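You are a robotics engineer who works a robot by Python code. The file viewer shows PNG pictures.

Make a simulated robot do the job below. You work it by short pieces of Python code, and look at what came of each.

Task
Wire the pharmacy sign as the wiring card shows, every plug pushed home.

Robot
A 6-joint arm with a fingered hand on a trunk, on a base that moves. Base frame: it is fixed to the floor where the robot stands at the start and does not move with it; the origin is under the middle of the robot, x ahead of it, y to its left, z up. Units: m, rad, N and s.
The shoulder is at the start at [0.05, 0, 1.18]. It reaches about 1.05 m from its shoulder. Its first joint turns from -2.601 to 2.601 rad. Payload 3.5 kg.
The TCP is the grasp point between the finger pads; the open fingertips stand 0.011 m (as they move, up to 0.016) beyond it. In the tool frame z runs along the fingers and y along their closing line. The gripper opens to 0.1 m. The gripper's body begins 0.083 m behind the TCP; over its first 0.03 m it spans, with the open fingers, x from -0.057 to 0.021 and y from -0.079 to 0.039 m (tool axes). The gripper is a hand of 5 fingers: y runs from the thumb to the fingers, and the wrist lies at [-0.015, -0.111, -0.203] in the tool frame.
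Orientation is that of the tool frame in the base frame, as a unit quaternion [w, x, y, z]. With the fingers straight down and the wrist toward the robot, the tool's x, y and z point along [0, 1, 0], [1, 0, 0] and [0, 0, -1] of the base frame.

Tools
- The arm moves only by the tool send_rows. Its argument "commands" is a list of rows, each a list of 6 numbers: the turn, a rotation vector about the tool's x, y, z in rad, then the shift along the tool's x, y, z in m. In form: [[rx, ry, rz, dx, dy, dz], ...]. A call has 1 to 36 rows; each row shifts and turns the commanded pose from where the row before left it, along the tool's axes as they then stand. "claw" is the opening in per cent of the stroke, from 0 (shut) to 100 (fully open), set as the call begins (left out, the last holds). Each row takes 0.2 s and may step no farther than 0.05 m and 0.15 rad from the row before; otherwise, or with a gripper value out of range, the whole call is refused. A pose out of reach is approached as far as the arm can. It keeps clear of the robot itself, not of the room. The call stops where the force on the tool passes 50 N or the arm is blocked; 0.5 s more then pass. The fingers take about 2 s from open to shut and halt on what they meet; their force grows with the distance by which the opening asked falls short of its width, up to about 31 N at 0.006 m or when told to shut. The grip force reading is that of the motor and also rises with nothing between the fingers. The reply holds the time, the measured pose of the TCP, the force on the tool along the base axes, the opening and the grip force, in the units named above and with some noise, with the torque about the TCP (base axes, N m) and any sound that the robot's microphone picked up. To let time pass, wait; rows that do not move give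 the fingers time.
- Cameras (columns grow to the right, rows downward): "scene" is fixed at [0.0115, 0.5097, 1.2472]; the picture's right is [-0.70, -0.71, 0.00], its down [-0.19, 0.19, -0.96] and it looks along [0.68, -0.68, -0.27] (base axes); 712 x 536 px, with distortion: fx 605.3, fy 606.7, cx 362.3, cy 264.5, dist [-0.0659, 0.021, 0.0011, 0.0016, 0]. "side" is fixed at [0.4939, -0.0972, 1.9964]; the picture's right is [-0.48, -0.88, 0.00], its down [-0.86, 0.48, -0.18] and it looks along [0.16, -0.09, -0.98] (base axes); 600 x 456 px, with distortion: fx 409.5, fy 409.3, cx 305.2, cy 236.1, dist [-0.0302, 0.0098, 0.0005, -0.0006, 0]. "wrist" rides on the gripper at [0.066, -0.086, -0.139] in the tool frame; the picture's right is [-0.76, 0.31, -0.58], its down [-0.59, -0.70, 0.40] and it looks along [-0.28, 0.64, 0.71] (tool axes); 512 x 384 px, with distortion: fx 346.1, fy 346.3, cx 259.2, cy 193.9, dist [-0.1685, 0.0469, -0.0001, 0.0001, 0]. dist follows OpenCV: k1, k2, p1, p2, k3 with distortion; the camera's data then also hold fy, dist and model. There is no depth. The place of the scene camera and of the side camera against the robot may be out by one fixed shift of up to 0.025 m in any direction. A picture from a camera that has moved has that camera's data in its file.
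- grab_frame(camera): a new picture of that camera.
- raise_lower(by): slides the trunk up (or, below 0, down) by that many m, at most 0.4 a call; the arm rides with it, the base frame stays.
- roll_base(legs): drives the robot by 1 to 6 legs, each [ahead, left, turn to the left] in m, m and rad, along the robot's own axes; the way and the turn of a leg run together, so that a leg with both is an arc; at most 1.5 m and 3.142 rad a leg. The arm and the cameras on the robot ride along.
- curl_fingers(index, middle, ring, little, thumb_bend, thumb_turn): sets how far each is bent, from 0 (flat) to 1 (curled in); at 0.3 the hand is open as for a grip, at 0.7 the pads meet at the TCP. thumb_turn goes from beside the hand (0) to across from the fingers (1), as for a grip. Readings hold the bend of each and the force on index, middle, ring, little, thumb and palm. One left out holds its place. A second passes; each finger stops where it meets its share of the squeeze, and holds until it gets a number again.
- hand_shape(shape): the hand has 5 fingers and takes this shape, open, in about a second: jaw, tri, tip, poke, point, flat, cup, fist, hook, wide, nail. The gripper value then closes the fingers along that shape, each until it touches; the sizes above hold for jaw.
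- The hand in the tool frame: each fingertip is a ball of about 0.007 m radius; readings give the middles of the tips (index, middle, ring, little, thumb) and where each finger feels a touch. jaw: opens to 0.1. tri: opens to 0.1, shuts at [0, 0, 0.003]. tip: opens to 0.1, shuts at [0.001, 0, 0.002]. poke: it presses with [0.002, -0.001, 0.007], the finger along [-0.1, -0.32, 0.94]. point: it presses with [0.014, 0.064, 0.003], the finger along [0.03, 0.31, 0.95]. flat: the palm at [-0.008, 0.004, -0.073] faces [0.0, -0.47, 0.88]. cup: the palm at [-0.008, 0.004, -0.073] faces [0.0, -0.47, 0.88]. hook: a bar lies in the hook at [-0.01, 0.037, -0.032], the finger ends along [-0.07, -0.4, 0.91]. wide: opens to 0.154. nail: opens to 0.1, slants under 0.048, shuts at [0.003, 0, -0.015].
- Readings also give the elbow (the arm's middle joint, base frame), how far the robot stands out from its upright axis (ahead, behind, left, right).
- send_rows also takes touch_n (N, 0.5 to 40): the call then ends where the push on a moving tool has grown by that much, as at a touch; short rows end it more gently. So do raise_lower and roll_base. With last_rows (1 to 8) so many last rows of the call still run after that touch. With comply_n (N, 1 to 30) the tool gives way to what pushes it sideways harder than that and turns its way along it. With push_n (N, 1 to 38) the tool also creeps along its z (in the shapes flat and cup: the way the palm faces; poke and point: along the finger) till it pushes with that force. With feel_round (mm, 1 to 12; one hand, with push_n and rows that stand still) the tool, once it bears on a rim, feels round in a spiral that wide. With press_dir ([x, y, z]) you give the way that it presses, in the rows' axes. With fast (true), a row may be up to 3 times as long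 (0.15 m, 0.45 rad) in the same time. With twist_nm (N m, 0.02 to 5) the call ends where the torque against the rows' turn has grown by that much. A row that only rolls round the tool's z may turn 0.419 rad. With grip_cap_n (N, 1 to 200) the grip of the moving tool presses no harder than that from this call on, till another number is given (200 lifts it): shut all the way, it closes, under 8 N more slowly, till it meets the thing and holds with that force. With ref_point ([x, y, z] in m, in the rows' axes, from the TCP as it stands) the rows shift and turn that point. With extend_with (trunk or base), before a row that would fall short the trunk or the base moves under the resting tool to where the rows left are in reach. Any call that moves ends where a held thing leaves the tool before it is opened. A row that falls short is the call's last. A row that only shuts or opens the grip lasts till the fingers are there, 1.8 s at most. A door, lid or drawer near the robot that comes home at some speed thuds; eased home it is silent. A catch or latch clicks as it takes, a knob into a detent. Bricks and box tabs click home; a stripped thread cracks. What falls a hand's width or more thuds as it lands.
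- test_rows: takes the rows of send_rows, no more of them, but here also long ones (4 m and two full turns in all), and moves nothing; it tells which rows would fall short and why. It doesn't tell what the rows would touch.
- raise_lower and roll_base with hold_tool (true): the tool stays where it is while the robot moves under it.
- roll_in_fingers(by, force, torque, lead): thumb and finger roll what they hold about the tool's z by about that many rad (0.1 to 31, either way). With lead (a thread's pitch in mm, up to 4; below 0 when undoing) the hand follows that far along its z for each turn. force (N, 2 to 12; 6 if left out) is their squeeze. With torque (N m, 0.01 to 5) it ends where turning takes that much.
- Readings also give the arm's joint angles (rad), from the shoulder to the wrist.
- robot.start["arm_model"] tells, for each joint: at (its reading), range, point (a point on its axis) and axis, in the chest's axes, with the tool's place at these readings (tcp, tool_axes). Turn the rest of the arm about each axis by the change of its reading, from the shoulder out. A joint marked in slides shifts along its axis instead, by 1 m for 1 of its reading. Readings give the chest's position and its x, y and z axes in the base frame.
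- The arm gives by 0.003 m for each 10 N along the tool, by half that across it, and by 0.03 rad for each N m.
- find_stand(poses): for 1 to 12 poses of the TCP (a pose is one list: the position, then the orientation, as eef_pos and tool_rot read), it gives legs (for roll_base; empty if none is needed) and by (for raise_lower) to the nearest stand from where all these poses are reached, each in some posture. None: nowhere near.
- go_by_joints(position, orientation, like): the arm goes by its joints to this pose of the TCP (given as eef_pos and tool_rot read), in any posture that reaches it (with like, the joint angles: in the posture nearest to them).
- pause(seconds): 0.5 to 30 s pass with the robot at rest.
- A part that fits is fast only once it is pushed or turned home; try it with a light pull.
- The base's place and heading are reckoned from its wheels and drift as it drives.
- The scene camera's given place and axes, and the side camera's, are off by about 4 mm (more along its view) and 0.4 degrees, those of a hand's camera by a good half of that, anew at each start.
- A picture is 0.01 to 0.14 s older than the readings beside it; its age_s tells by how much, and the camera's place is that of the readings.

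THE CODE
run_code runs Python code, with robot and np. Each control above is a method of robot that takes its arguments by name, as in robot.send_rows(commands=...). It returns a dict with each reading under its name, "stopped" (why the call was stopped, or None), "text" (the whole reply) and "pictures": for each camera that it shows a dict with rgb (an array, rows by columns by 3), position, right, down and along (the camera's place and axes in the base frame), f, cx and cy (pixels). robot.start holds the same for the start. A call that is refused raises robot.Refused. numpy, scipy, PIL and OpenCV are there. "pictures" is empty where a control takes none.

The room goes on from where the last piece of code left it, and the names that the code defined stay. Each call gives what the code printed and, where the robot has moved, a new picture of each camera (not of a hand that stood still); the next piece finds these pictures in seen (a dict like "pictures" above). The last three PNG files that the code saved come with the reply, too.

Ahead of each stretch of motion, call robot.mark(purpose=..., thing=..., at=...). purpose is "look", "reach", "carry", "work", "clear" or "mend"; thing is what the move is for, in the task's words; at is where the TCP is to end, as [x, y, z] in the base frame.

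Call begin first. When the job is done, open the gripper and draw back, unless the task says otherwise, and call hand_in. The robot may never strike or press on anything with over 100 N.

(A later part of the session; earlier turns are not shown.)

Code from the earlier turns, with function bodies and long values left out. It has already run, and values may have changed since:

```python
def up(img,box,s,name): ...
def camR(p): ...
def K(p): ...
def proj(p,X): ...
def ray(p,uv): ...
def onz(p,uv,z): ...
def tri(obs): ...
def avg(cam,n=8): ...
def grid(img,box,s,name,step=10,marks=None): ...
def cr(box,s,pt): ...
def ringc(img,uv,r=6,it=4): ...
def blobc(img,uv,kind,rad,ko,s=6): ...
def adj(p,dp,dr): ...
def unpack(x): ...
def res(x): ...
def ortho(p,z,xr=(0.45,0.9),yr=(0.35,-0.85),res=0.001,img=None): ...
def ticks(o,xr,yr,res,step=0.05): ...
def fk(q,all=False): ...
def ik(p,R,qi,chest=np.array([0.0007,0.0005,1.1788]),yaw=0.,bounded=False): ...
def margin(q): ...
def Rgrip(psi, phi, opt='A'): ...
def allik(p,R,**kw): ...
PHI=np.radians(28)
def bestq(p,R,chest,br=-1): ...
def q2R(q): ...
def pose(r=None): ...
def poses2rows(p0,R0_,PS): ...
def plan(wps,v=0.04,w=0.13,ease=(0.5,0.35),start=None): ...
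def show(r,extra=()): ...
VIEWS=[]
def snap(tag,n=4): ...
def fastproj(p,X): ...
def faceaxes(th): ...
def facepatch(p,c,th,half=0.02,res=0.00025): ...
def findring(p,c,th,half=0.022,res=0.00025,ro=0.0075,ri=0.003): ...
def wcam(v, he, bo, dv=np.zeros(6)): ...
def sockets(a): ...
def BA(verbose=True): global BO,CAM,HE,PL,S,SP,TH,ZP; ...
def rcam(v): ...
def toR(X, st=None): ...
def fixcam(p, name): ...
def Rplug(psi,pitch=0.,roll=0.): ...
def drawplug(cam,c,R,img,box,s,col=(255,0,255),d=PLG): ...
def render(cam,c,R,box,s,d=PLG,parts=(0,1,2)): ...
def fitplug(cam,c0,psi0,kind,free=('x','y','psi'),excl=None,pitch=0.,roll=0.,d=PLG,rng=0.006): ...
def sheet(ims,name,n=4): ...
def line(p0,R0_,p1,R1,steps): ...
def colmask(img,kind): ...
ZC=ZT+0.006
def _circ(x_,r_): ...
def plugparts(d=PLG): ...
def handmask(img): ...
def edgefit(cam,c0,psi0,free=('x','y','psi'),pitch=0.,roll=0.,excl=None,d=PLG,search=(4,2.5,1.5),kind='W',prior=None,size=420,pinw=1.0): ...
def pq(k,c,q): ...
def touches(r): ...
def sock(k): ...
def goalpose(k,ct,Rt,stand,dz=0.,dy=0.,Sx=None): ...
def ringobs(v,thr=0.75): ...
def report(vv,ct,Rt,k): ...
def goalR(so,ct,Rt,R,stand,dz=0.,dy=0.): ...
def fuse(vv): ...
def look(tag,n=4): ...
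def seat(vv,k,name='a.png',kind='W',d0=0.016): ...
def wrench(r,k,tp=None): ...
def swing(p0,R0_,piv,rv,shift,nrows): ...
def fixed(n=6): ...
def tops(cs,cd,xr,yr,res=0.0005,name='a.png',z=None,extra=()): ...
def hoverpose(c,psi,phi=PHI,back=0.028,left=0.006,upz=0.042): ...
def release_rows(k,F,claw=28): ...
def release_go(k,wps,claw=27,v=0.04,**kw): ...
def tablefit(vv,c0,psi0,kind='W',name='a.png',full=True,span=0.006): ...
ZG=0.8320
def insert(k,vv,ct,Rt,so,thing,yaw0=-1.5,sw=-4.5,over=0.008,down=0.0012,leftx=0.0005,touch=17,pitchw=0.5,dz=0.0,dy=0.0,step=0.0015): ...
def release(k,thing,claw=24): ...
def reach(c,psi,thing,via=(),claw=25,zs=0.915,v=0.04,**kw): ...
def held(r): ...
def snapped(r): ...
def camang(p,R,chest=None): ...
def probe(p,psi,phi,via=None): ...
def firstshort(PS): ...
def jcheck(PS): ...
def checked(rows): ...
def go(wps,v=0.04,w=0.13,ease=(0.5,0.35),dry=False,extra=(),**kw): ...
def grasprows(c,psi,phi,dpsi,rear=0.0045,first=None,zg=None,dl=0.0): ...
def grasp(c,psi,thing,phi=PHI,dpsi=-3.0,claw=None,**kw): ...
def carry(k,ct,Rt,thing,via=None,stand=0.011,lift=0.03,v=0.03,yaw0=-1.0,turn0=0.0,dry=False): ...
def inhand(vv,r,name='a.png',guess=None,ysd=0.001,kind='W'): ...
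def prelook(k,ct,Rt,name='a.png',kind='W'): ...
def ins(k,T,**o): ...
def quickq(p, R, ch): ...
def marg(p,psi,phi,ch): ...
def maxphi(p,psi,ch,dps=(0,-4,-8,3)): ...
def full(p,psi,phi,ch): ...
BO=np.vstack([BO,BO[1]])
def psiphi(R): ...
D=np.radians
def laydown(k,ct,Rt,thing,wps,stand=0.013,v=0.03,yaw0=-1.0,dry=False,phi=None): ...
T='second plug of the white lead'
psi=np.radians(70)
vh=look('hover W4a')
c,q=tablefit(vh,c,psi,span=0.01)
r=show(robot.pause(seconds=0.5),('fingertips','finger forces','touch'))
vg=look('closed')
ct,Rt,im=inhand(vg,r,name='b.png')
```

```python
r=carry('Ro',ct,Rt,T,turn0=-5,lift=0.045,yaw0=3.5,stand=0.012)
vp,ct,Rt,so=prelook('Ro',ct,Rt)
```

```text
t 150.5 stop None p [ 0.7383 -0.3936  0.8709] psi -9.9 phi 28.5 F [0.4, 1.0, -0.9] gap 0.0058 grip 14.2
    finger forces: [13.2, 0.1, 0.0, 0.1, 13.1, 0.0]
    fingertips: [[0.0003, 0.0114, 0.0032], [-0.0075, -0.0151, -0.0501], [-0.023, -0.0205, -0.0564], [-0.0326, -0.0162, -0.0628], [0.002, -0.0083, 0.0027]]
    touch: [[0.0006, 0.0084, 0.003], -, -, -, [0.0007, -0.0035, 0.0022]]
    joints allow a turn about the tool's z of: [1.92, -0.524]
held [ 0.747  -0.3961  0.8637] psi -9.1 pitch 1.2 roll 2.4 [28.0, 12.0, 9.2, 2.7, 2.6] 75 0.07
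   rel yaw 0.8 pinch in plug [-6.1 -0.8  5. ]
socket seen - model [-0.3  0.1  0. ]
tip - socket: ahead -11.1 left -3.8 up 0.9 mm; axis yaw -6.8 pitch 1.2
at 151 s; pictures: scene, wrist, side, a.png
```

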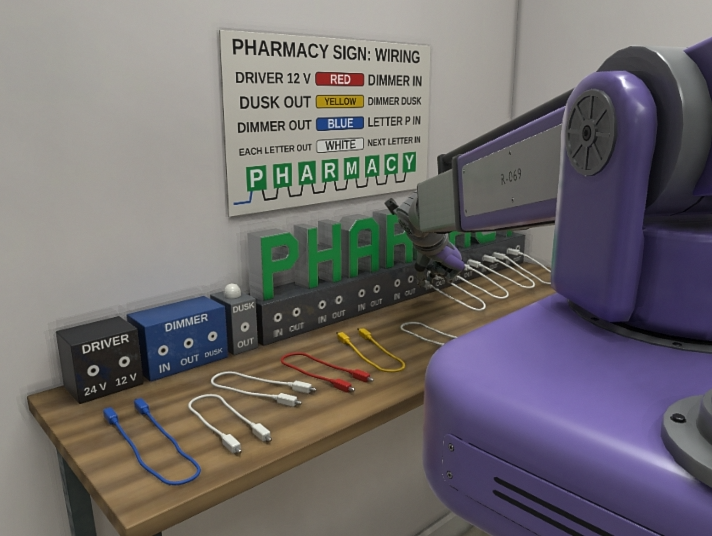

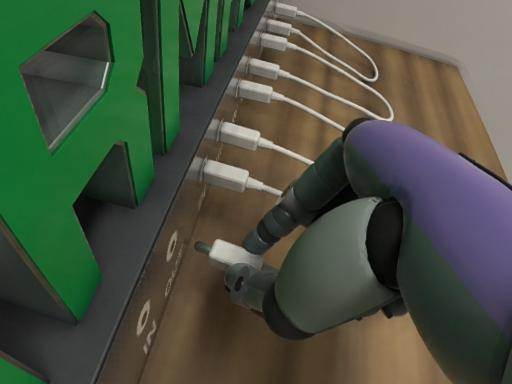

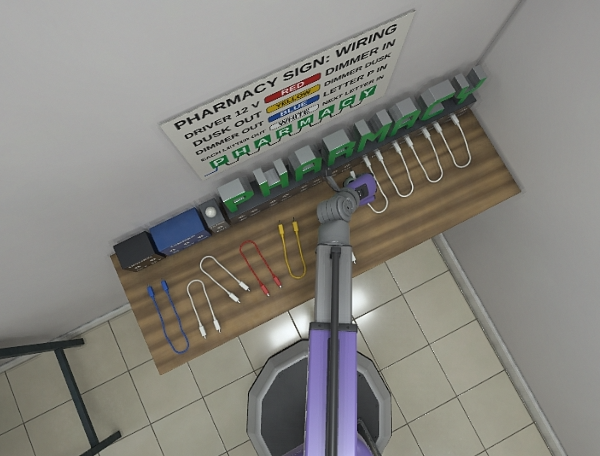

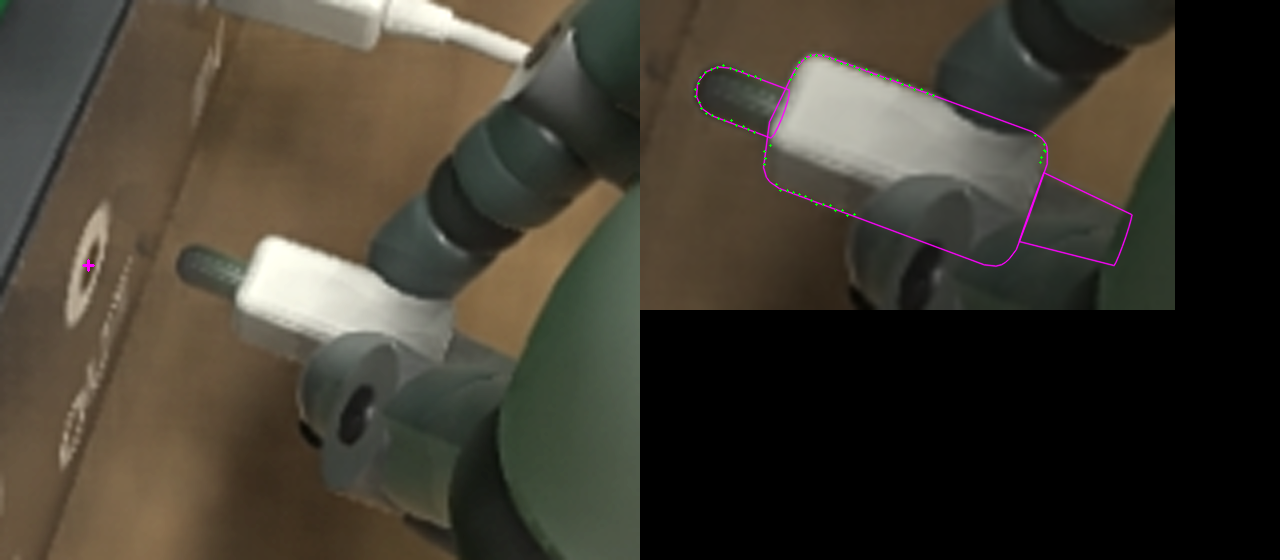

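```python
r=ins('Ro',T,sw=-5)
for ch in ([0.04,-0.42,1.212],[0.06,-0.42,1.212],[0.03,-0.46,1.212]):
    print(ch)
    for p,ps,ph in (([0.565,-0.241,ZG],170,25),([0.59,-0.25,0.875],165,25),([0.62,-0.24,0.93],135,25),([0.66,-0.25,1.0],90,25),([0.70,-0.25,1.09],40,25),([0.73,-0.25,1.1],0,25),([0.75,-0.357,0.87],-10,25),([0.65,-0.24,ZG],70,28),([0.63,-0.24,ZG],100,28),([0.65,-0.14,ZG],70,28),([0.62,0.067,ZG],195,23),([0.634,0.029,ZG],195,23),([0.65,0.07,0.875],192,23),([0.64,0.05,1.0],160,23),([0.66,0.0,1.12],110,23)):
        print('  ',p,ps,ph,*full(p,ps,ph,ch))
```

```text
t 154.4 stop None p [ 0.7617 -0.3907  0.8707] psi -10.4 phi 28.0 F [-12.4, 0.9, 2.9] gap 0.0075 grip 31.0
    finger forces: [25.9, 0.1, 0.1, 0.0, 26.4, 0.0]
    fingertips: [[0.0013, 0.014, 0.0024], [-0.008, -0.0158, -0.0489], [-0.0226, -0.0188, -0.0549], [-0.0326, -0.0162, -0.0628], [-0.0013, -0.0053, 0.0007]]
    touch: [[0.0006, 0.0115, 0.0021], -, -, -, [-0.0015, -0.0007, 0.0015]]
    joints allow a turn about the tool's z of: [1.92, -0.698]
    heard: snap
on tool: F(n,left,up) [-12.4   0.4   2.9] M at mouth [-0.05  -0.007 -0.027]
[0.04, -0.42, 1.212]
   [0.565, -0.241, 0.832] 170 25 [-0.09  1.22  0.    0.11  0.74 -1.48 -1.33] 44
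   [0.59, -0.25, 0.875] 165 25 [-0.06  1.3   0.    0.11  0.75 -1.5  -1.23] 43
   [0.62, -0.24, 0.93] 135 25 [-0.06  1.37  0.    0.05  0.78 -1.2  -0.81] 67
   [0.66, -0.25, 1.0] 90 25 [-0.15  1.5   0.   -0.01  0.35 -0.8   0.15] 113
   [0.7, -0.25, 1.09] 40 25 [-0.39  1.68  0.    0.02 -0.55 -1.14  1.51] 161
   [0.73, -0.25, 1.1] 0 25 [-0.48  1.68  0.    0.13 -0.76 -1.63  2.13] 135
   [0.75, -0.357, 0.87] -10 25 [-0.32  1.31  0.    0.15 -0.78 -1.37  2.4 ] 139
   [0.65, -0.24, 0.832] 70 28 [-0.27  1.12  0.    0.   -0.13 -0.34  0.89] 139
   [0.63, -0.24, 0.832] 100 28 [-0.12  1.14  0.    0.02  0.8  -0.61 -0.44] 104
   [0.65, -0.14, 0.832] 70 28 [-0.48  1.15  0.    0.03 -0.47 -0.43  1.35] 149
   [0.62, 0.067, 0.832] 195 23 [-0.56  1.32  0.    0.31  0.73 -1.51 -1.26] 43
   [0.634, 0.029, 0.832] 195 23 [-0.5   1.31  0.    0.3   0.72 -1.54 -1.3 ] 41
   [0.65, 0.07, 0.875] 192 23 [-0.54  1.37  0.    0.32  0.74 -1.53 -1.2 ] 42
   [0.64, 0.05, 1.0] 160 23 [-0.51  1.53  0.    0.21  0.72 -1.28 -0.7 ] 65
   [0.66, 0.0, 1.12] 110 23 [-0.53  1.72  0.    0.1   0.23 -1.01  0.27] 111
[0.06, -0.42, 1.212]
   [0.565, -0.241, 0.832] 170 25 [-0.1   1.21  0.    0.09  0.74 -1.47 -1.33] 44
   [0.59, -0.25, 0.875] 165 25 [-0.07  1.29  0.    0.09  0.75 -1.49 -1.24] 44
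   [0.62, -0.24, 0.93] 135 25 [-0.06  1.37  0.    0.03  0.78 -1.19 -0.81] 67
   [0.66, -0.25, 1.0] 90 25 [-0.16  1.49  0.   -0.03  0.34 -0.79  0.15] 114
   [0.7, -0.25, 1.09] 40 25 [-0.41  1.69  0.    0.   -0.55 -1.15  1.52] 160
   [0.73, -0.25, 1.1] 0 25 [-0.49  1.68  0.    0.12 -0.76 -1.64  2.14] 134
   [0.75, -0.357, 0.87] -10 25 [-0.33  1.3   0.    0.13 -0.78 -1.37  2.41] 138
   [0.65, -0.24, 0.832] 70 28 [-0.28  1.11  0.   -0.02 -0.17 -0.32  0.93] 139
   [0.63, -0.24, 0.832] 100 28 [-0.12  1.12  0.    0.    0.81 -0.59 -0.45] 104
   [0.65, -0.14, 0.832] 70 28 [-0.5   1.14  0.    0.02 -0.51 -0.42  1.41] 150
   [0.62, 0.067, 0.832] 195 23 [-0.57  1.31  0.    0.29  0.73 -1.49 -1.26] 43
   [0.634, 0.029, 0.832] 195 23 [-0.52  1.31  0.    0.29  0.72 -1.52 -1.3 ] 41
   [0.65, 0.07, 0.875] 192 23 [-0.55  1.37  0.    0.3   0.74 -1.52 -1.19] 42
   [0.64, 0.05, 1.0] 160 23 [-0.52  1.52  0.    0.19  0.71 -1.27 -0.69] 66
   [0.66, 0.0, 1.12] 110 23 [-0.55  1.73  0.    0.09  0.22 -1.01  0.29] 112
[0.03, -0.46, 1.212]
   [0.565, -0.241, 0.832] 170 25 [-0.16  1.23  0.    0.13  0.76 -1.44 -1.27] 46
   [0.59, -0.25, 0.875] 165 25 [-0.13  1.3   0.    0.12  0.76 -1.46 -1.18] 46
   [0.62, -0.24, 0.93] 135 25 [-0.13  1.38  0.    0.07  0.77 -1.15 -0.75] 70
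   [0.66, -0.25, 1.0] 90 25 [-0.23  1.5   0.    0.    0.28 -0.78  0.25] 118
   [0.7, -0.25, 1.09] 40 25 [-0.45  1.68  0.    0.05 -0.58 -1.17  1.57] 161
   [0.73, -0.25, 1.1] 0 25 [-0.53  1.67  0.    0.16 -0.76 -1.66  2.17] 132
   [0.75, -0.357, 0.87] -10 25 [-0.37  1.32  0.    0.18 -0.77 -1.41  2.43] 136
   [0.65, -0.24, 0.832] 70 28 [-0.35  1.14  0.    0.02 -0.28 -0.37  1.08] 143
   [0.63, -0.24, 0.832] 100 28 [-0.2   1.15  0.    0.03  0.74 -0.56 -0.32] 108
   [0.65, -0.14, 0.832] 70 28 [-0.54  1.18  0.    0.06 -0.53 -0.47  1.44] 153
   [0.62, 0.067, 0.832] 195 23 [-0.59  1.32  0.    0.34  0.74 -1.49 -1.23] 44
   [0.634, 0.029, 0.832] 195 23 [-0.54  1.32  0.    0.33  0.73 -1.52 -1.27] 42
   [0.65, 0.07, 0.875] 192 23 [-0.57  1.38  0.    0.35  0.74 -1.51 -1.17] 43
   [0.64, 0.05, 1.0] 160 23 [-0.55  1.53  0.    0.24  0.71 -1.26 -0.67] 67
   [0.66, 0.0, 1.12] 110 23 [-0.58  1.72  0.    0.13  0.2  -0.99  0.32] 114
at 154 s; pictures: scene, wrist, side, b.png
```

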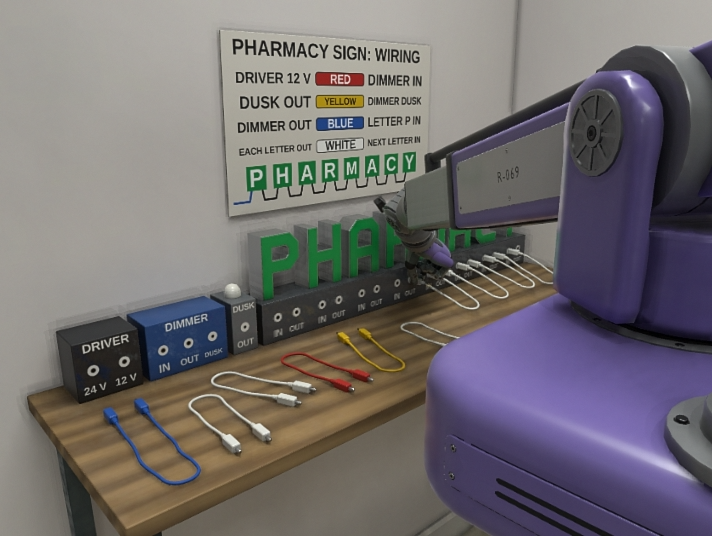

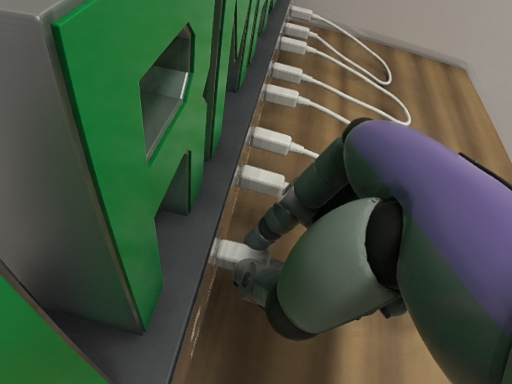

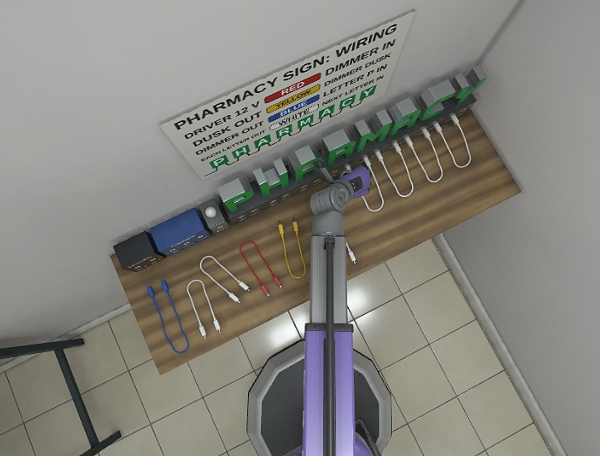

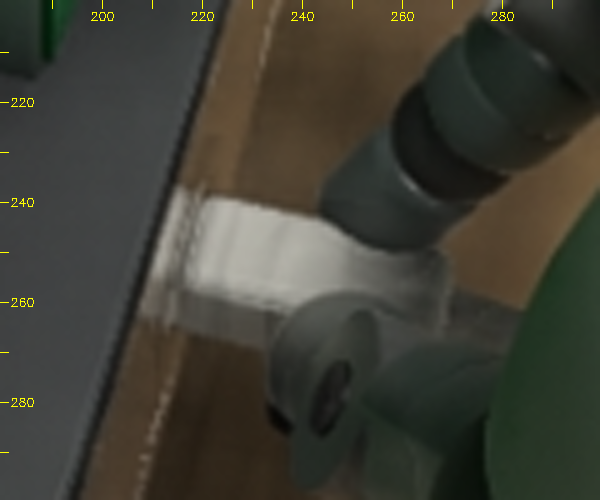

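```python
r=release('Ro',T,claw=24)
T='plug of the fifth white lead'
robot.mark(purpose='reach',thing=T,at=[0.565,-0.241,ZG])
r=go([[0.735,-0.385,0.915,D(-8),PHI],[0.72,-0.33,0.925,D(5),D(26)]],claw=25)
r=show(robot.roll_base(legs=[[-0.065,-0.48,0]],hold_tool=True),('robot x','chest','joint','trunk','stands'))
STAND=3; BO=np.vstack([BO,BO[-1]])
v=look('stand3'); print(v['rings'].keys())
c=np.array([0.558,-0.241,ZC]); psi=D(176)
hp=hoverpose(c,D(168),phi=D(25))
go([[0.70,-0.27,0.93,D(70),D(25)],[0.62,-0.245,0.92,D(150),D(25)],hp],dry=True)
```

```text
t 155.8 stop None p [ 0.7553 -0.3933  0.8855] psi -10.2 phi 28.3 F [0.4, -0.9, -0.2] gap 0.0239 grip 0.0
    finger forces: [0.0, 0.1, 0.1, 0.0, 0.0, 0.0]
    joints allow a turn about the tool's z of: [1.92, -0.698]
t 157.1 stop None p [ 0.7205 -0.3292  0.9235] psi 5.0 phi 25.7 F [0.1, 0.5, -0.5] gap 0.0229 grip 0.0
    joints allow a turn about the tool's z of: [2.094, -0.349]
t 167.3 stop None p [ 0.7243 -0.3279  0.9237] psi 4.7 phi 25.8 F [-0.2, -0.5, -0.5] gap 0.0229 grip 0.1
    joint angles: [-0.342, 1.379, 0.0, 0.11, -0.78, -1.244, 2.189]
    trunk travel left (down, up): [-0.709, 0.001]
    robot x, y, heading: [0.013, -0.4179, -0.01]
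    stands out: [0.719, 0.328, 0.31, 0.31]
    chest position: [0.0176, -0.4174, 1.2126]
    chest axes: [[1.0, -0.0046, -0.0007], [0.0046, 1.0, -0.0011], [0.0007, 0.0011, 1.0]]
dict_keys(['A1i', 'A1o', 'Ri'])
23 rows ((0.013, 6, array([ 0.59 , -0.254,  0.874])), array([-0.06,  1.31,  0.  ,  0.14,  0.73, -1.54, -1.27]), 0.27)
would fall short: row 23 (row 23: the arm would meet the robot's body; short by 0.006 m and 0.035 rad; no clear posture reaches the last pose from here; it does with the base 0.1 m ahead and 0.0 to the left; it does with the tool turned by [0.227, -0.052, -0.105] rad about the base axes; with extend_with the robot looks for a place from which the rows are in reach)
at 167 s; pictures: scene, wrist, side
```

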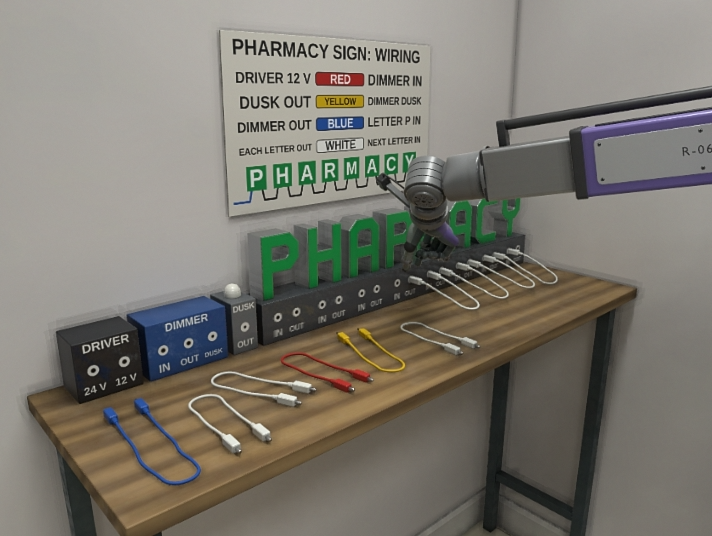

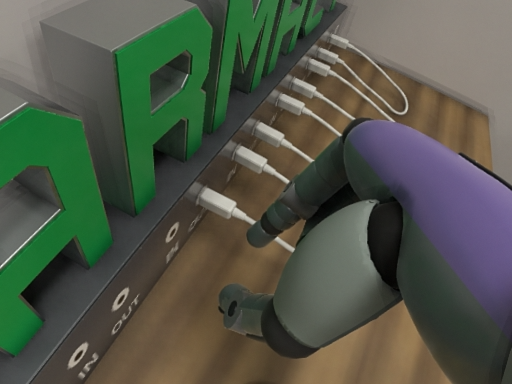

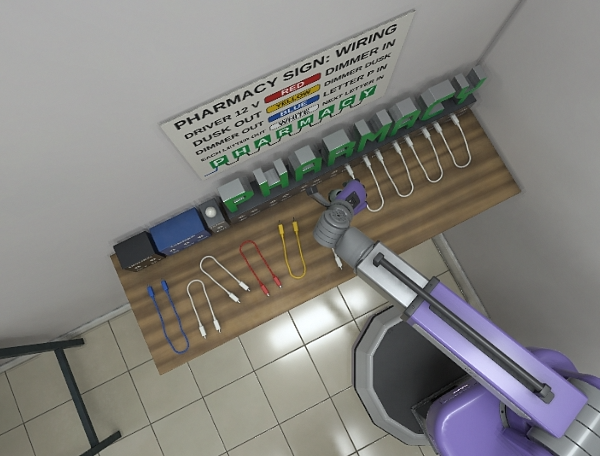

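```python
BA(False); print(BO)
hp=hoverpose(c,D(176),phi=D(24)); hp[3]=D(162)
robot.mark(purpose='reach',thing=T,at=[0.565,-0.241,ZG])
r=go([[0.70,-0.27,0.93,D(70),D(25)],[0.62,-0.245,0.92,D(148),D(24)],hp],w=0.14)
vh=look('hover W3a'); c,q=tablefit(vh,c,psi,span=0.01)
rows,PS,t=grasprows(c,q['psi'],D(24),-6,first=2); print([round(camang(*a)[0],1) for a in PS],robot.test_rows(commands=rows)['text'].split('\n')[0])
```

```text
[[ 0.      0.      0.    ]
 [ 0.0008  0.0001  0.0011]
 [ 0.0022 -0.0002  0.0003]
 [-0.0013 -0.0023 -0.0006]]
t 172.6 stop None p [ 0.5918 -0.2516  0.875 ] psi 161.9 phi 24.1 F [-0.1, -0.8, 0.3] gap 0.0229 grip 0.0
    joints allow a turn about the tool's z of: [2.967, 0.0]
table [ 0.56   -0.2417  0.8263] psi 173.7 pitch -0.2 roll 0.0 [28.0, 12.0, 9.2, 2.7, 2.6] 94 0.11
[np.float64(45.6), np.float64(45.7), np.float64(45.5), np.float64(45.3), np.float64(45.1)] every row is in reach
at 173 s; pictures: scene, wrist, side, a.png
```

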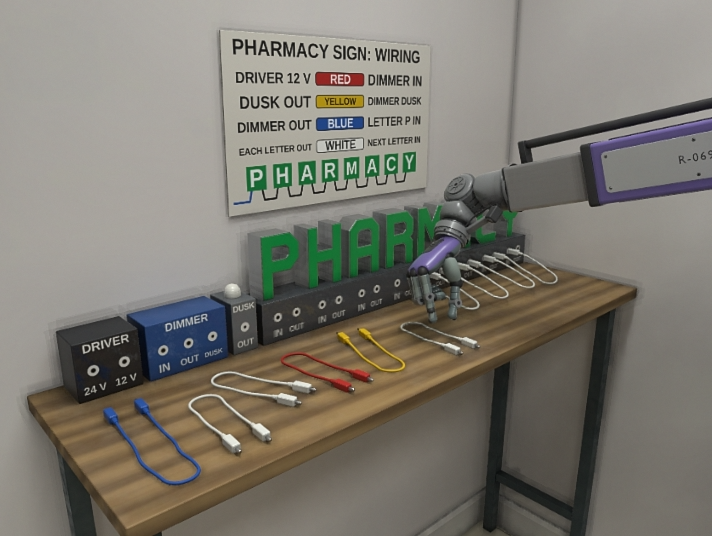

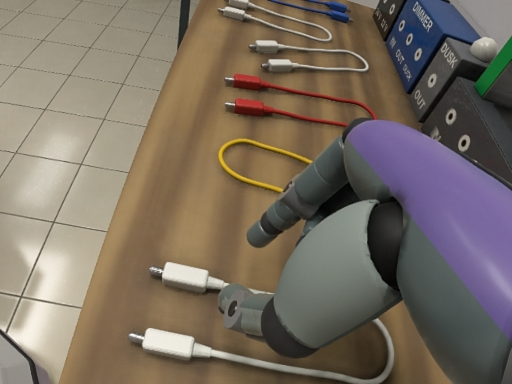

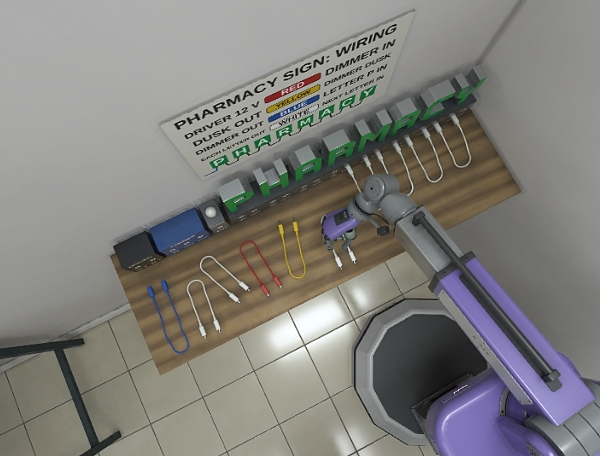

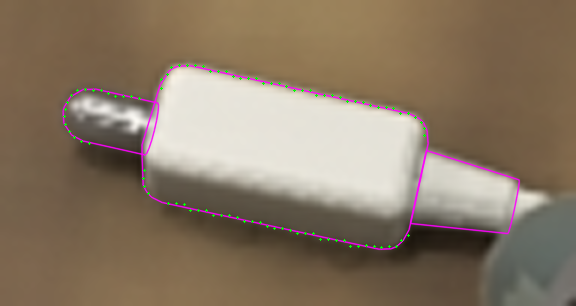

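```python
_grasp=grasp
def grasp(*a,**k):
    r=_grasp(*a,**k)
    if not held(r) and r['finger_gap']<0.02: r=show(robot.pause(seconds=0.5),('fingertips','finger forces','touch'))
    return r
r=grasp(c,q['psi'],T,phi=D(26.5),dpsi=-7,first=1); assert held(r)
vg=look('closed'); ct,Rt,im=inhand(vg,r,name='b.png')
robot.mark(purpose='carry',thing=T,at=[float(a) for a in sock('Ri')[0]+[-0.02,0,0.007]])
ph=D(26.5)
r=go([[0.575,-0.243,0.89,D(155),ph],[0.635,-0.245,0.985,D(118),ph],[0.715,-0.25,1.09,D(55),ph],[0.73,-0.258,1.112,D(-3),ph]],v=0.03,w=0.13,ease=(0.3,0.3),extra=('finger forces',))
sc=avg('scene',2); grid(sc['rgb'],(330,130,530,370),4,'a.png')
```

```text
t 173.8 stop None p [ 0.5643 -0.2434  0.833 ] psi 166.8 phi 26.3 F [0.6, -0.6, 1.5] gap 0.023 grip 0.1
    finger forces: [0.1, 0.0, 0.0, 0.0, 1.2, 0.1]
    touch: [-, -, -, -, [-0.0067, -0.0206, 0.0127]]
    joints allow a turn about the tool's z of: [3.142, 0.0]
aimed [ 0.5664 -0.2442  0.832 ]
t 175.6 stop None p [ 0.5642 -0.2438  0.8333] psi 166.8 phi 26.3 F [-0.4, -1.1, -0.8] gap 0.0101 grip 13.6
    mean force: [0.01, -0.29, 0.93]
    finger forces: [12.9, 0.0, 0.0, 0.0, 12.9, 0.0]
    fingertips: [[0.0012, 0.012, 0.0025], [-0.0099, -0.0147, -0.0371], [-0.0229, -0.0179, -0.0474], [-0.0309, -0.0172, -0.0551], [0.0005, -0.0087, 0.0021]]
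    touch: [[0.0005, 0.0084, 0.0022], -, -, -, [0.0015, -0.0043, 0.0025]]
    joints allow a turn about the tool's z of: [3.142, 0.0]
held [ 0.5595 -0.2417  0.8258] psi 171.9 pitch -2.8 roll 4.8 [28.0, 12.0, 9.2, 2.7, 2.6] 75 0.11
   rel yaw 5.2 pinch in plug [-4.2 -0.9  4.8]
t 181.1 stop None p [ 0.7319 -0.2567  1.1113] psi -2.9 phi 26.6 F [0.0, -0.3, -0.3] gap 0.0144 grip 13.9
    finger forces: [12.6, 0.0, 0.0, 0.0, 12.5, 0.0]
    touch: [[0.0006, 0.007, 0.0033], -, -, -, [0.0008, -0.0056, 0.0026]]
    joints allow a turn about the tool's z of: [1.047, -4.887]
at 181 s; pictures: scene, wrist, side, b.png, a.png
```

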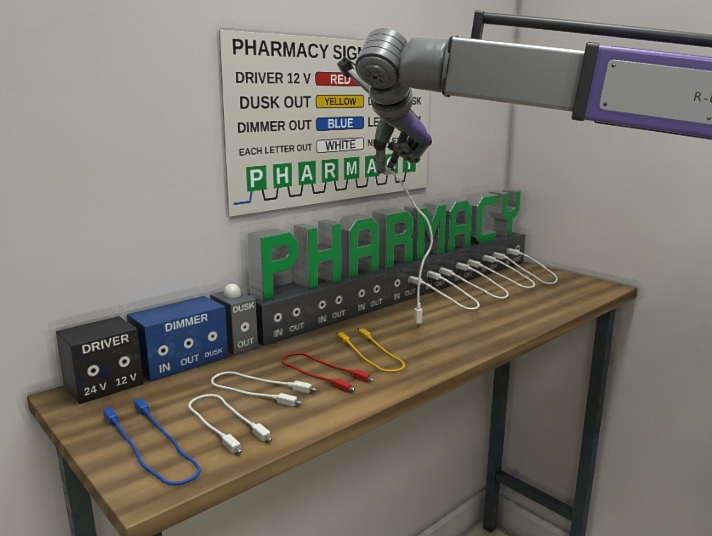

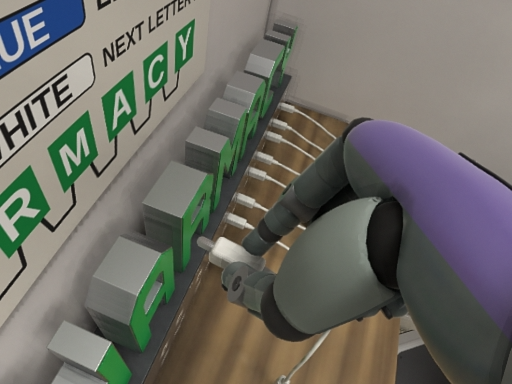

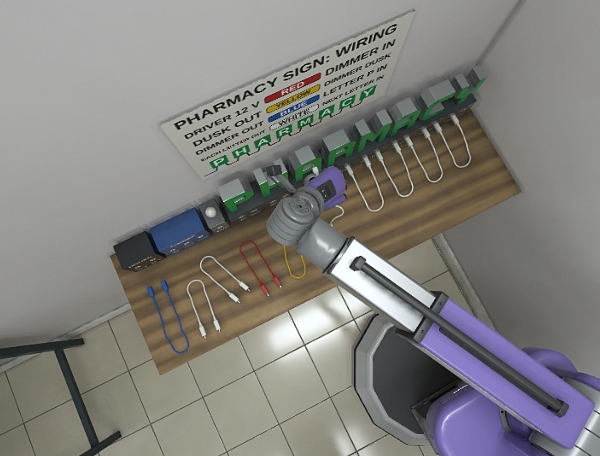

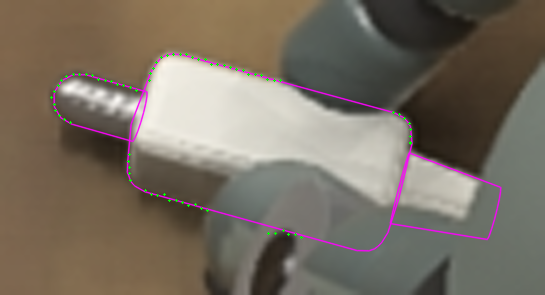

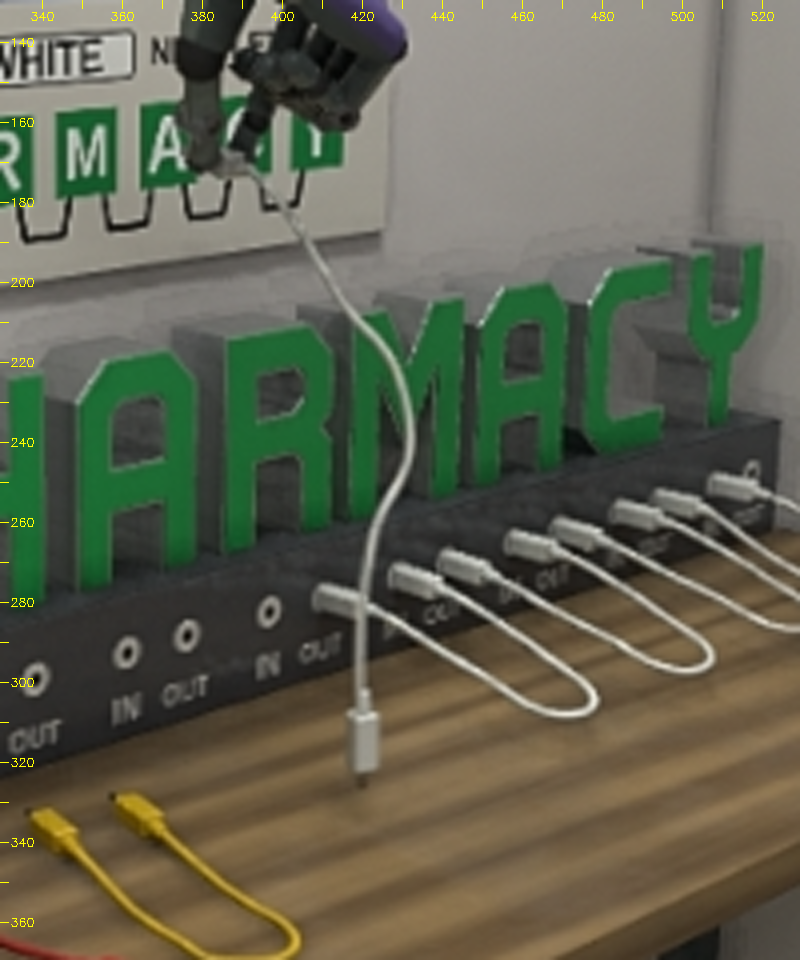

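```python
vh=look('hang'); cs,cd=fixed(3); print(tri([(cs,(420.5,313)),(rcam(vh),(283,379))]))
def nominal(ct,Rt,pitch=0.0,rel=1.0):
    # usual seat of the plug in the light pinch
    ph=np.arctan2(Rt[2,0],Rt[0,0])-D(pitch); R=Rgrip(0,ph); Rn=R.T@Rplug(D(rel)); d=float((ct-np.array([0.001,0.0022,0.0028]))@Rt[:,0])
    return np.array([0.001,0.0022,0.0028])+Rn@np.array([d,0.0005,-0.0047]),Rn
ctn,Rtn=nominal(ct,Rt,pitch=4)
r=laydown('Ri',ctn,Rtn,T,[[0.732,-0.257,1.07],[0.717,-0.312,0.97]],v=0.026,phi=D(24))
vp,ct,Rt,so=prelook('Ri',ctn,Rtn)
```

```text
(array([ 0.6539, -0.2681,  0.8555]), [array([-0.6,  0.2]), array([ 0.9, -0.5])])
t 185.9 stop None p [ 0.743  -0.3507  0.8696] psi -4.1 phi 23.9 F [0.5, -0.4, 0.0] gap 0.0077 grip 14.7
    finger forces: [12.3, 0.0, 0.0, 0.0, 12.3, 0.1]
    fingertips: [[0.0012, 0.012, 0.0025], [-0.0084, -0.0158, -0.0501], [-0.0227, -0.0191, -0.0555], [-0.032, -0.0174, -0.0646], [0.0021, -0.0106, 0.0022]]
    touch: [[0.001, 0.0087, 0.0033], -, -, -, [0.0011, -0.0037, 0.0028]]
    joints allow a turn about the tool's z of: [1.047, -1.571]
held [ 0.7502 -0.352   0.8635] psi -6.5 pitch 3.0 roll 3.6 [28.0, 12.0, 9.2, 2.7, 2.6] 82 0.06
   rel yaw -2.4 pinch in plug [-4.4 -0.6  4.7]
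socket seen - model [-0.   1.2  0. ]
tip - socket: ahead -13.1 left -2.3 up 1.3 mm; axis yaw -4.2 pitch 3.0
at 186 s; pictures: scene, wrist, side, a.png
```

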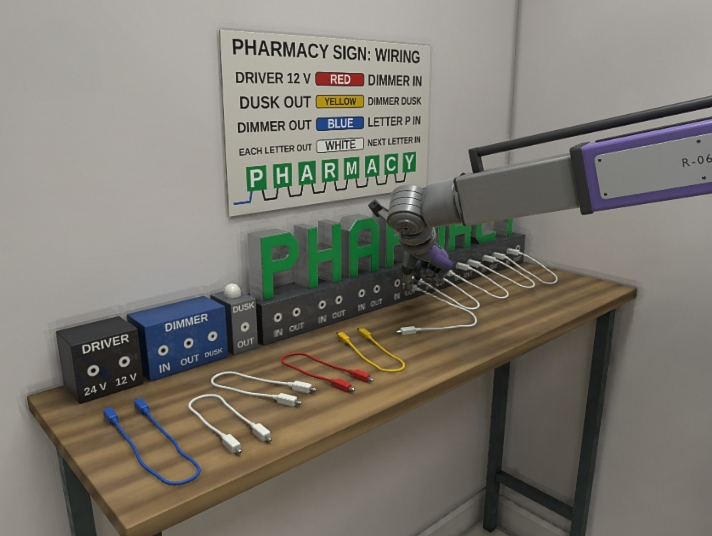

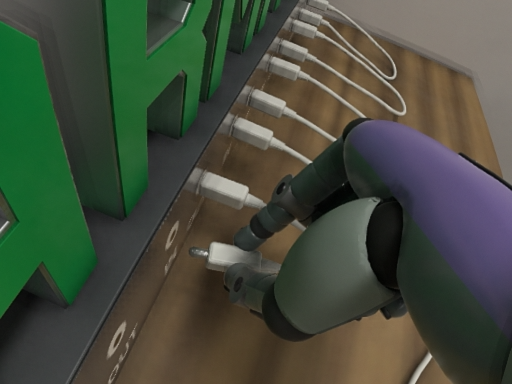

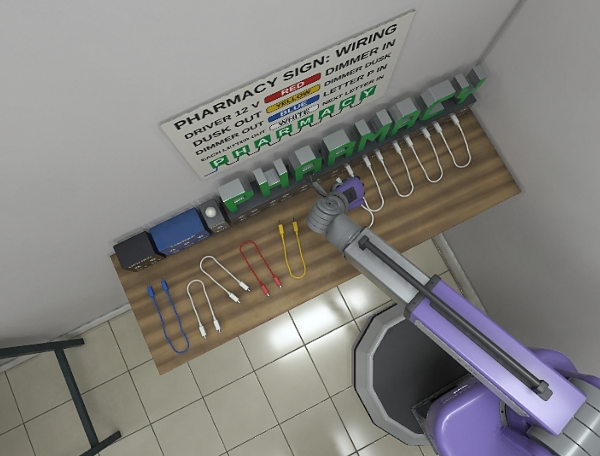

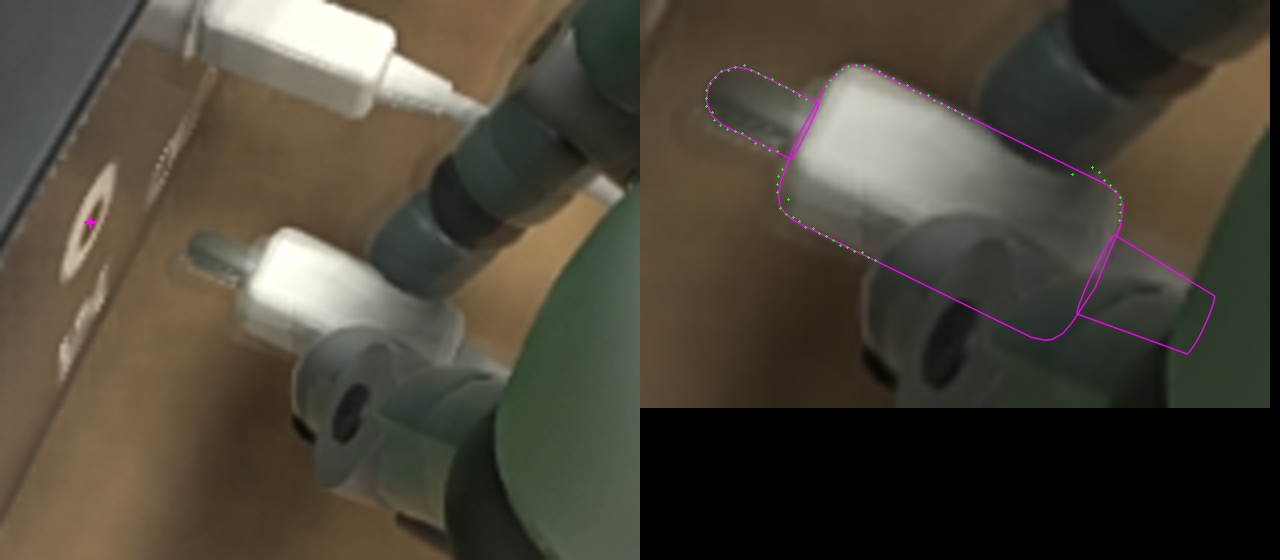

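```python
VIEWS.pop()
r=show(robot.pause(seconds=0.5),('fingertips','finger forces','touch','bend'))
vp,ct,Rt,so=prelook('Ri',ct,Rt)
```

```text
t 187.1 stop None p [ 0.7428 -0.3505  0.8699] psi -4.1 phi 23.9 F [0.0, -1.2, 0.9] gap 0.0149 grip 13.7
    mean force: [0.21, 0.06, -0.46]
    bend: [0.68, 1.0, 1.0, 1.0, 0.68, 1.0]
    finger forces: [13.1, 0.0, 0.0, 0.0, 13.3, 0.0]
    fingertips: [[0.006, 0.0105, 0.0028], [-0.0084, -0.0158, -0.0501], [-0.0232, -0.0185, -0.0545], [-0.0318, -0.0164, -0.0625], [0.0014, -0.0102, 0.0031]]
    touch: [[0.0051, 0.0069, 0.003], -, -, -, [0.003, -0.0049, 0.0022]]
held [ 0.7518 -0.3507  0.8643] psi 9.9 pitch 0.1 roll -2.0 [28.0, 12.0, 9.2, 2.7, 2.6] 78 0.13
   rel yaw 14.0 pinch in plug [-4.  -0.3  4.8]
socket seen - model [-0.1  1.1  0. ]
tip - socket: ahead -12.0 left 5.8 up 1.0 mm; axis yaw 12.2 pitch 0.1
at 187 s; pictures: scene, wrist, side, a.png
```

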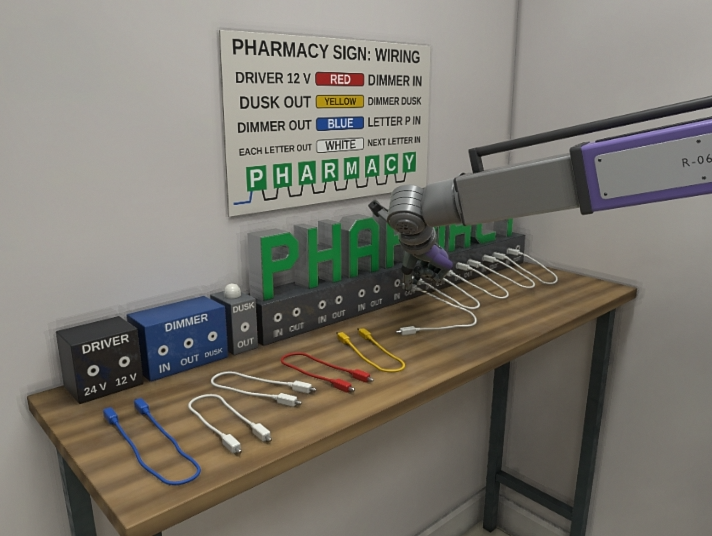

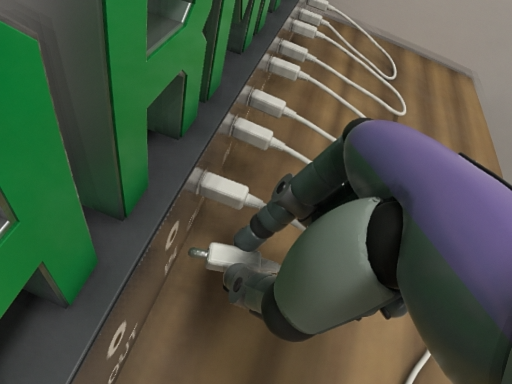

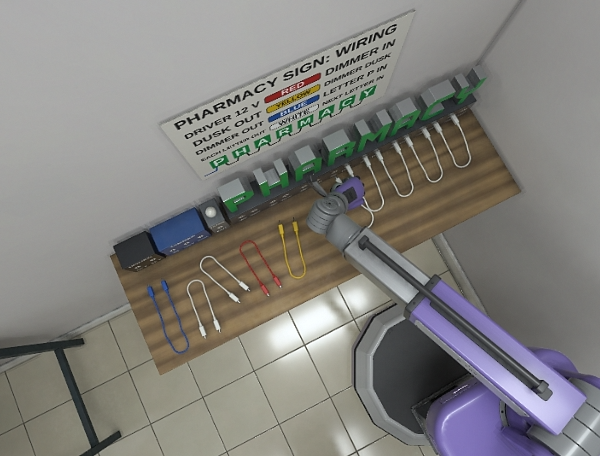

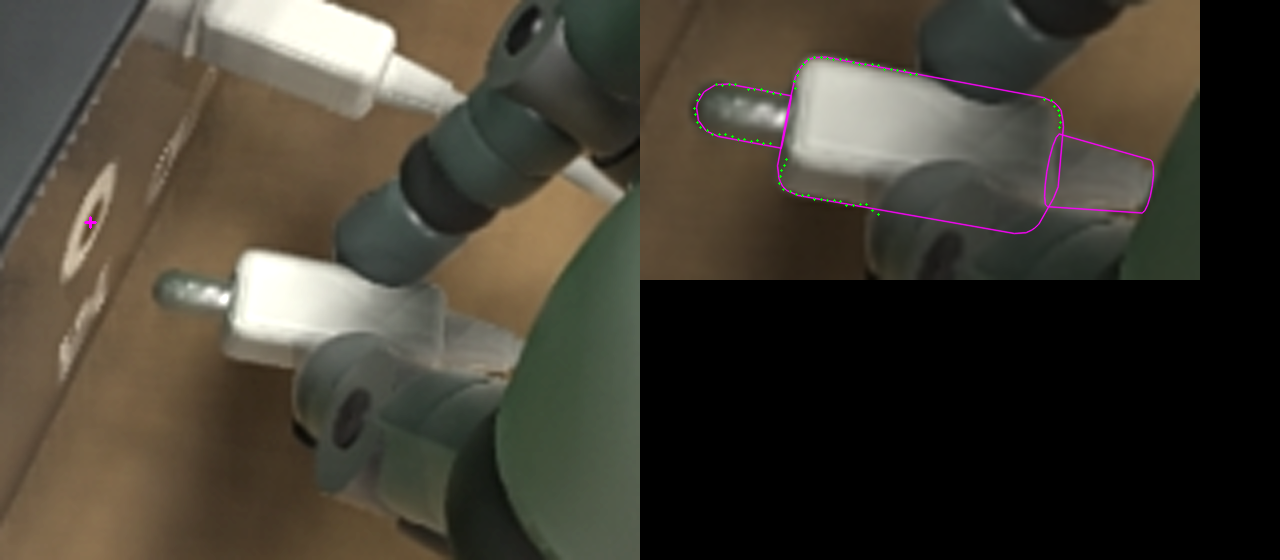

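```python
r=insert('Ri',vp,ct,Rt,so,T,yaw0=1.0,sw=0,over=-0.001,down=0.0003,leftx=0,touch=5,pitchw=0.0,dz=0.0,step=0.0012)
v7=look('entered Ri'); c,q=seat(v7,'Ri',d0=0.018); grid(v7['rgb'],(170,200,290,300),7,'b.png')
```

```text
t 190.3 stop stopped in row 13: the force on the tool changed by as much as was asked; the commanded pose now lies on the row's line, as far along as the tool got p [ 0.7592 -0.3497  0.8691] psi -15.3 phi 23.8 F [-1.0, 0.1, 0.0] gap 0.0032 grip 31.6
    finger forces: [29.9, 0.1, 0.0, 0.0, 28.8, 0.1]
    fingertips: [[0.0014, 0.0113, 0.0026], [-0.0084, -0.0158, -0.0501], [-0.0233, -0.0191, -0.0555], [-0.0318, -0.0164, -0.0625], [0.0085, -0.0084, 0.0022]]
    touch: [[0.0031, 0.0081, 0.0013], -, -, -, [0.0069, -0.0042, 0.0014]]
    joints allow a turn about the tool's z of: [0.873, -1.745]
    stopped in row 13: the force on the tool changed by as much as was asked; the commanded pose now lies on the row's line, as far along as the tool got
on tool: F(n,left,up) [-1.   0.1  0. ] M at mouth [-0.02  -0.017  0.012]
ring not seen  tip in/left/up [11.6 -5.5 -0.1] yaw -1.1 pitch -2.9 26
at 190 s; pictures: scene, wrist, side, a.png, b.png
```

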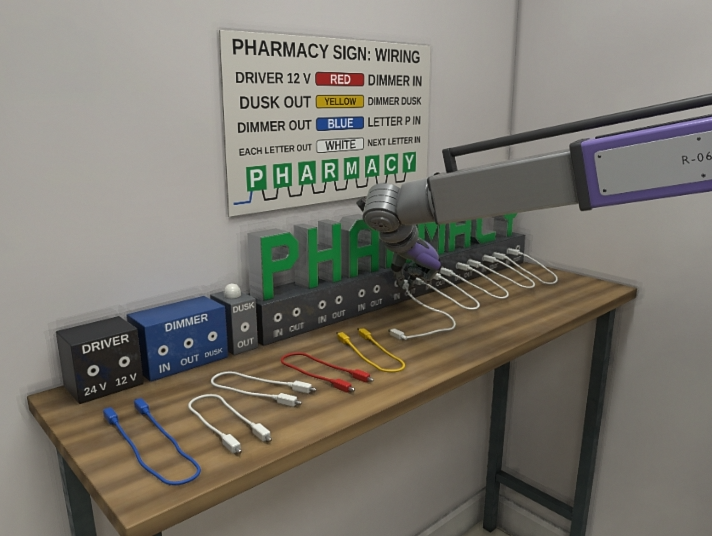

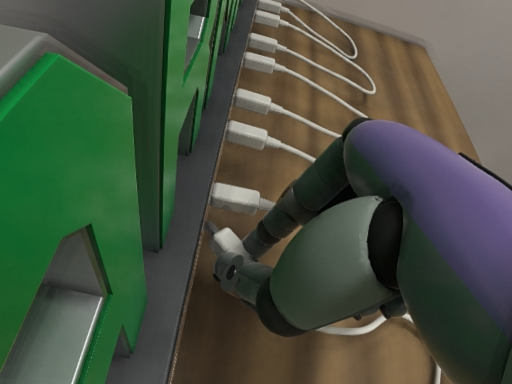

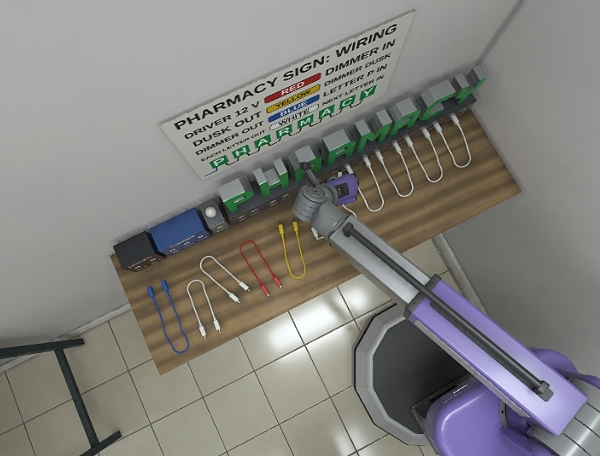

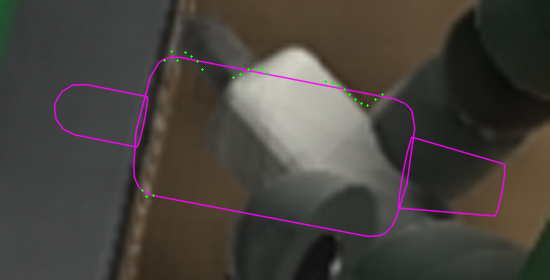

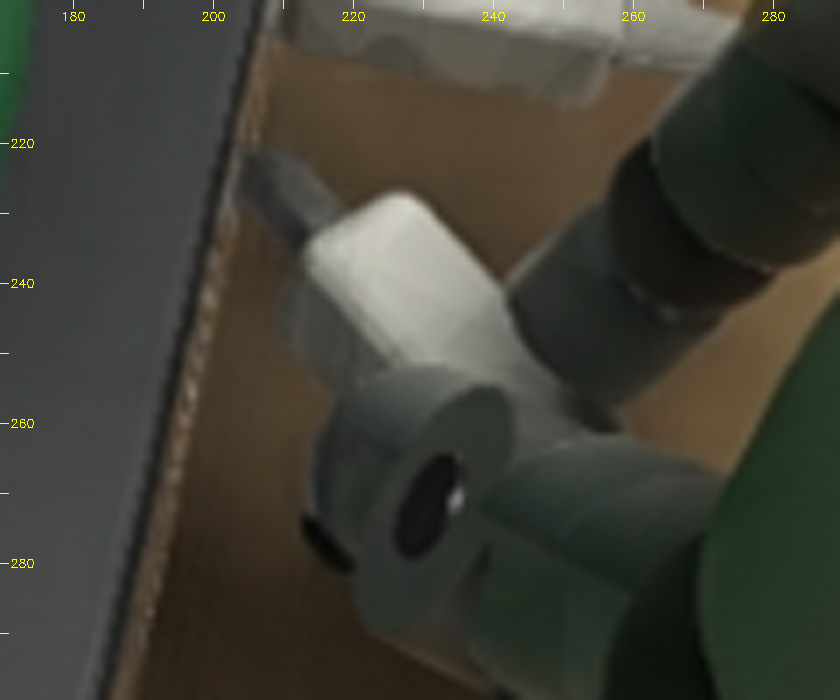

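```python
VIEWS.pop()
p0,R0_=pose(); n,u,w=faceaxes(sock('Ri')[1])
robot.mark(purpose='mend',thing=T,at=[float(a) for a in p0-n*0.025])
r=go([[*(p0-n*0.025-u*0.003),D(-6),D(24)]],v=0.012,extra=('fingertips','finger forces','touch'))
r=show(robot.pause(seconds=0.8),('fingertips','finger forces','touch','bend'))
v=look('backed'); grid(v['rgb'],(150,190,300,310),6,'b.png')
```

```text
t 191.6 stop None p [ 0.7344 -0.3474  0.8684] psi -6.3 phi 24.0 F [0.7, 0.1, -0.7] gap 0.0004 grip 14.2
    finger forces: [14.9, 0.1, 0.1, 0.0, 15.1, 0.0]
    fingertips: [[0.0044, 0.0092, 0.0021], [-0.0084, -0.0158, -0.0501], [-0.0227, -0.019, -0.0562], [-0.0318, -0.0164, -0.0625], [-0.0054, -0.0085, 0.0027]]
    touch: [[0.0026, 0.006, 0.0031], -, -, -, [-0.0032, -0.005, 0.0024]]
    joints allow a turn about the tool's z of: [1.047, -1.571]
t 192.5 stop None p [ 0.7344 -0.3475  0.8685] psi -6.3 phi 24.0 F [-0.2, -0.6, 0.1] gap 0.0003 grip 14.0
    mean force: [-0.05, 0.05, -0.04]
    bend: [0.68, 1.0, 1.0, 1.0, 0.7, 1.0]
    finger forces: [15.7, 0.0, 0.0, 0.1, 15.6, 0.0]
    fingertips: [[0.0044, 0.0086, 0.003], [-0.008, -0.0164, -0.0486], [-0.023, -0.019, -0.0556], [-0.0318, -0.0164, -0.0625], [0.0019, -0.0114, 0.004]]
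    touch: [[0.0033, 0.0056, 0.0033], -, -, -, [0.0021, -0.0055, 0.0038]]
at 193 s; pictures: scene, wrist, side, b.png
```

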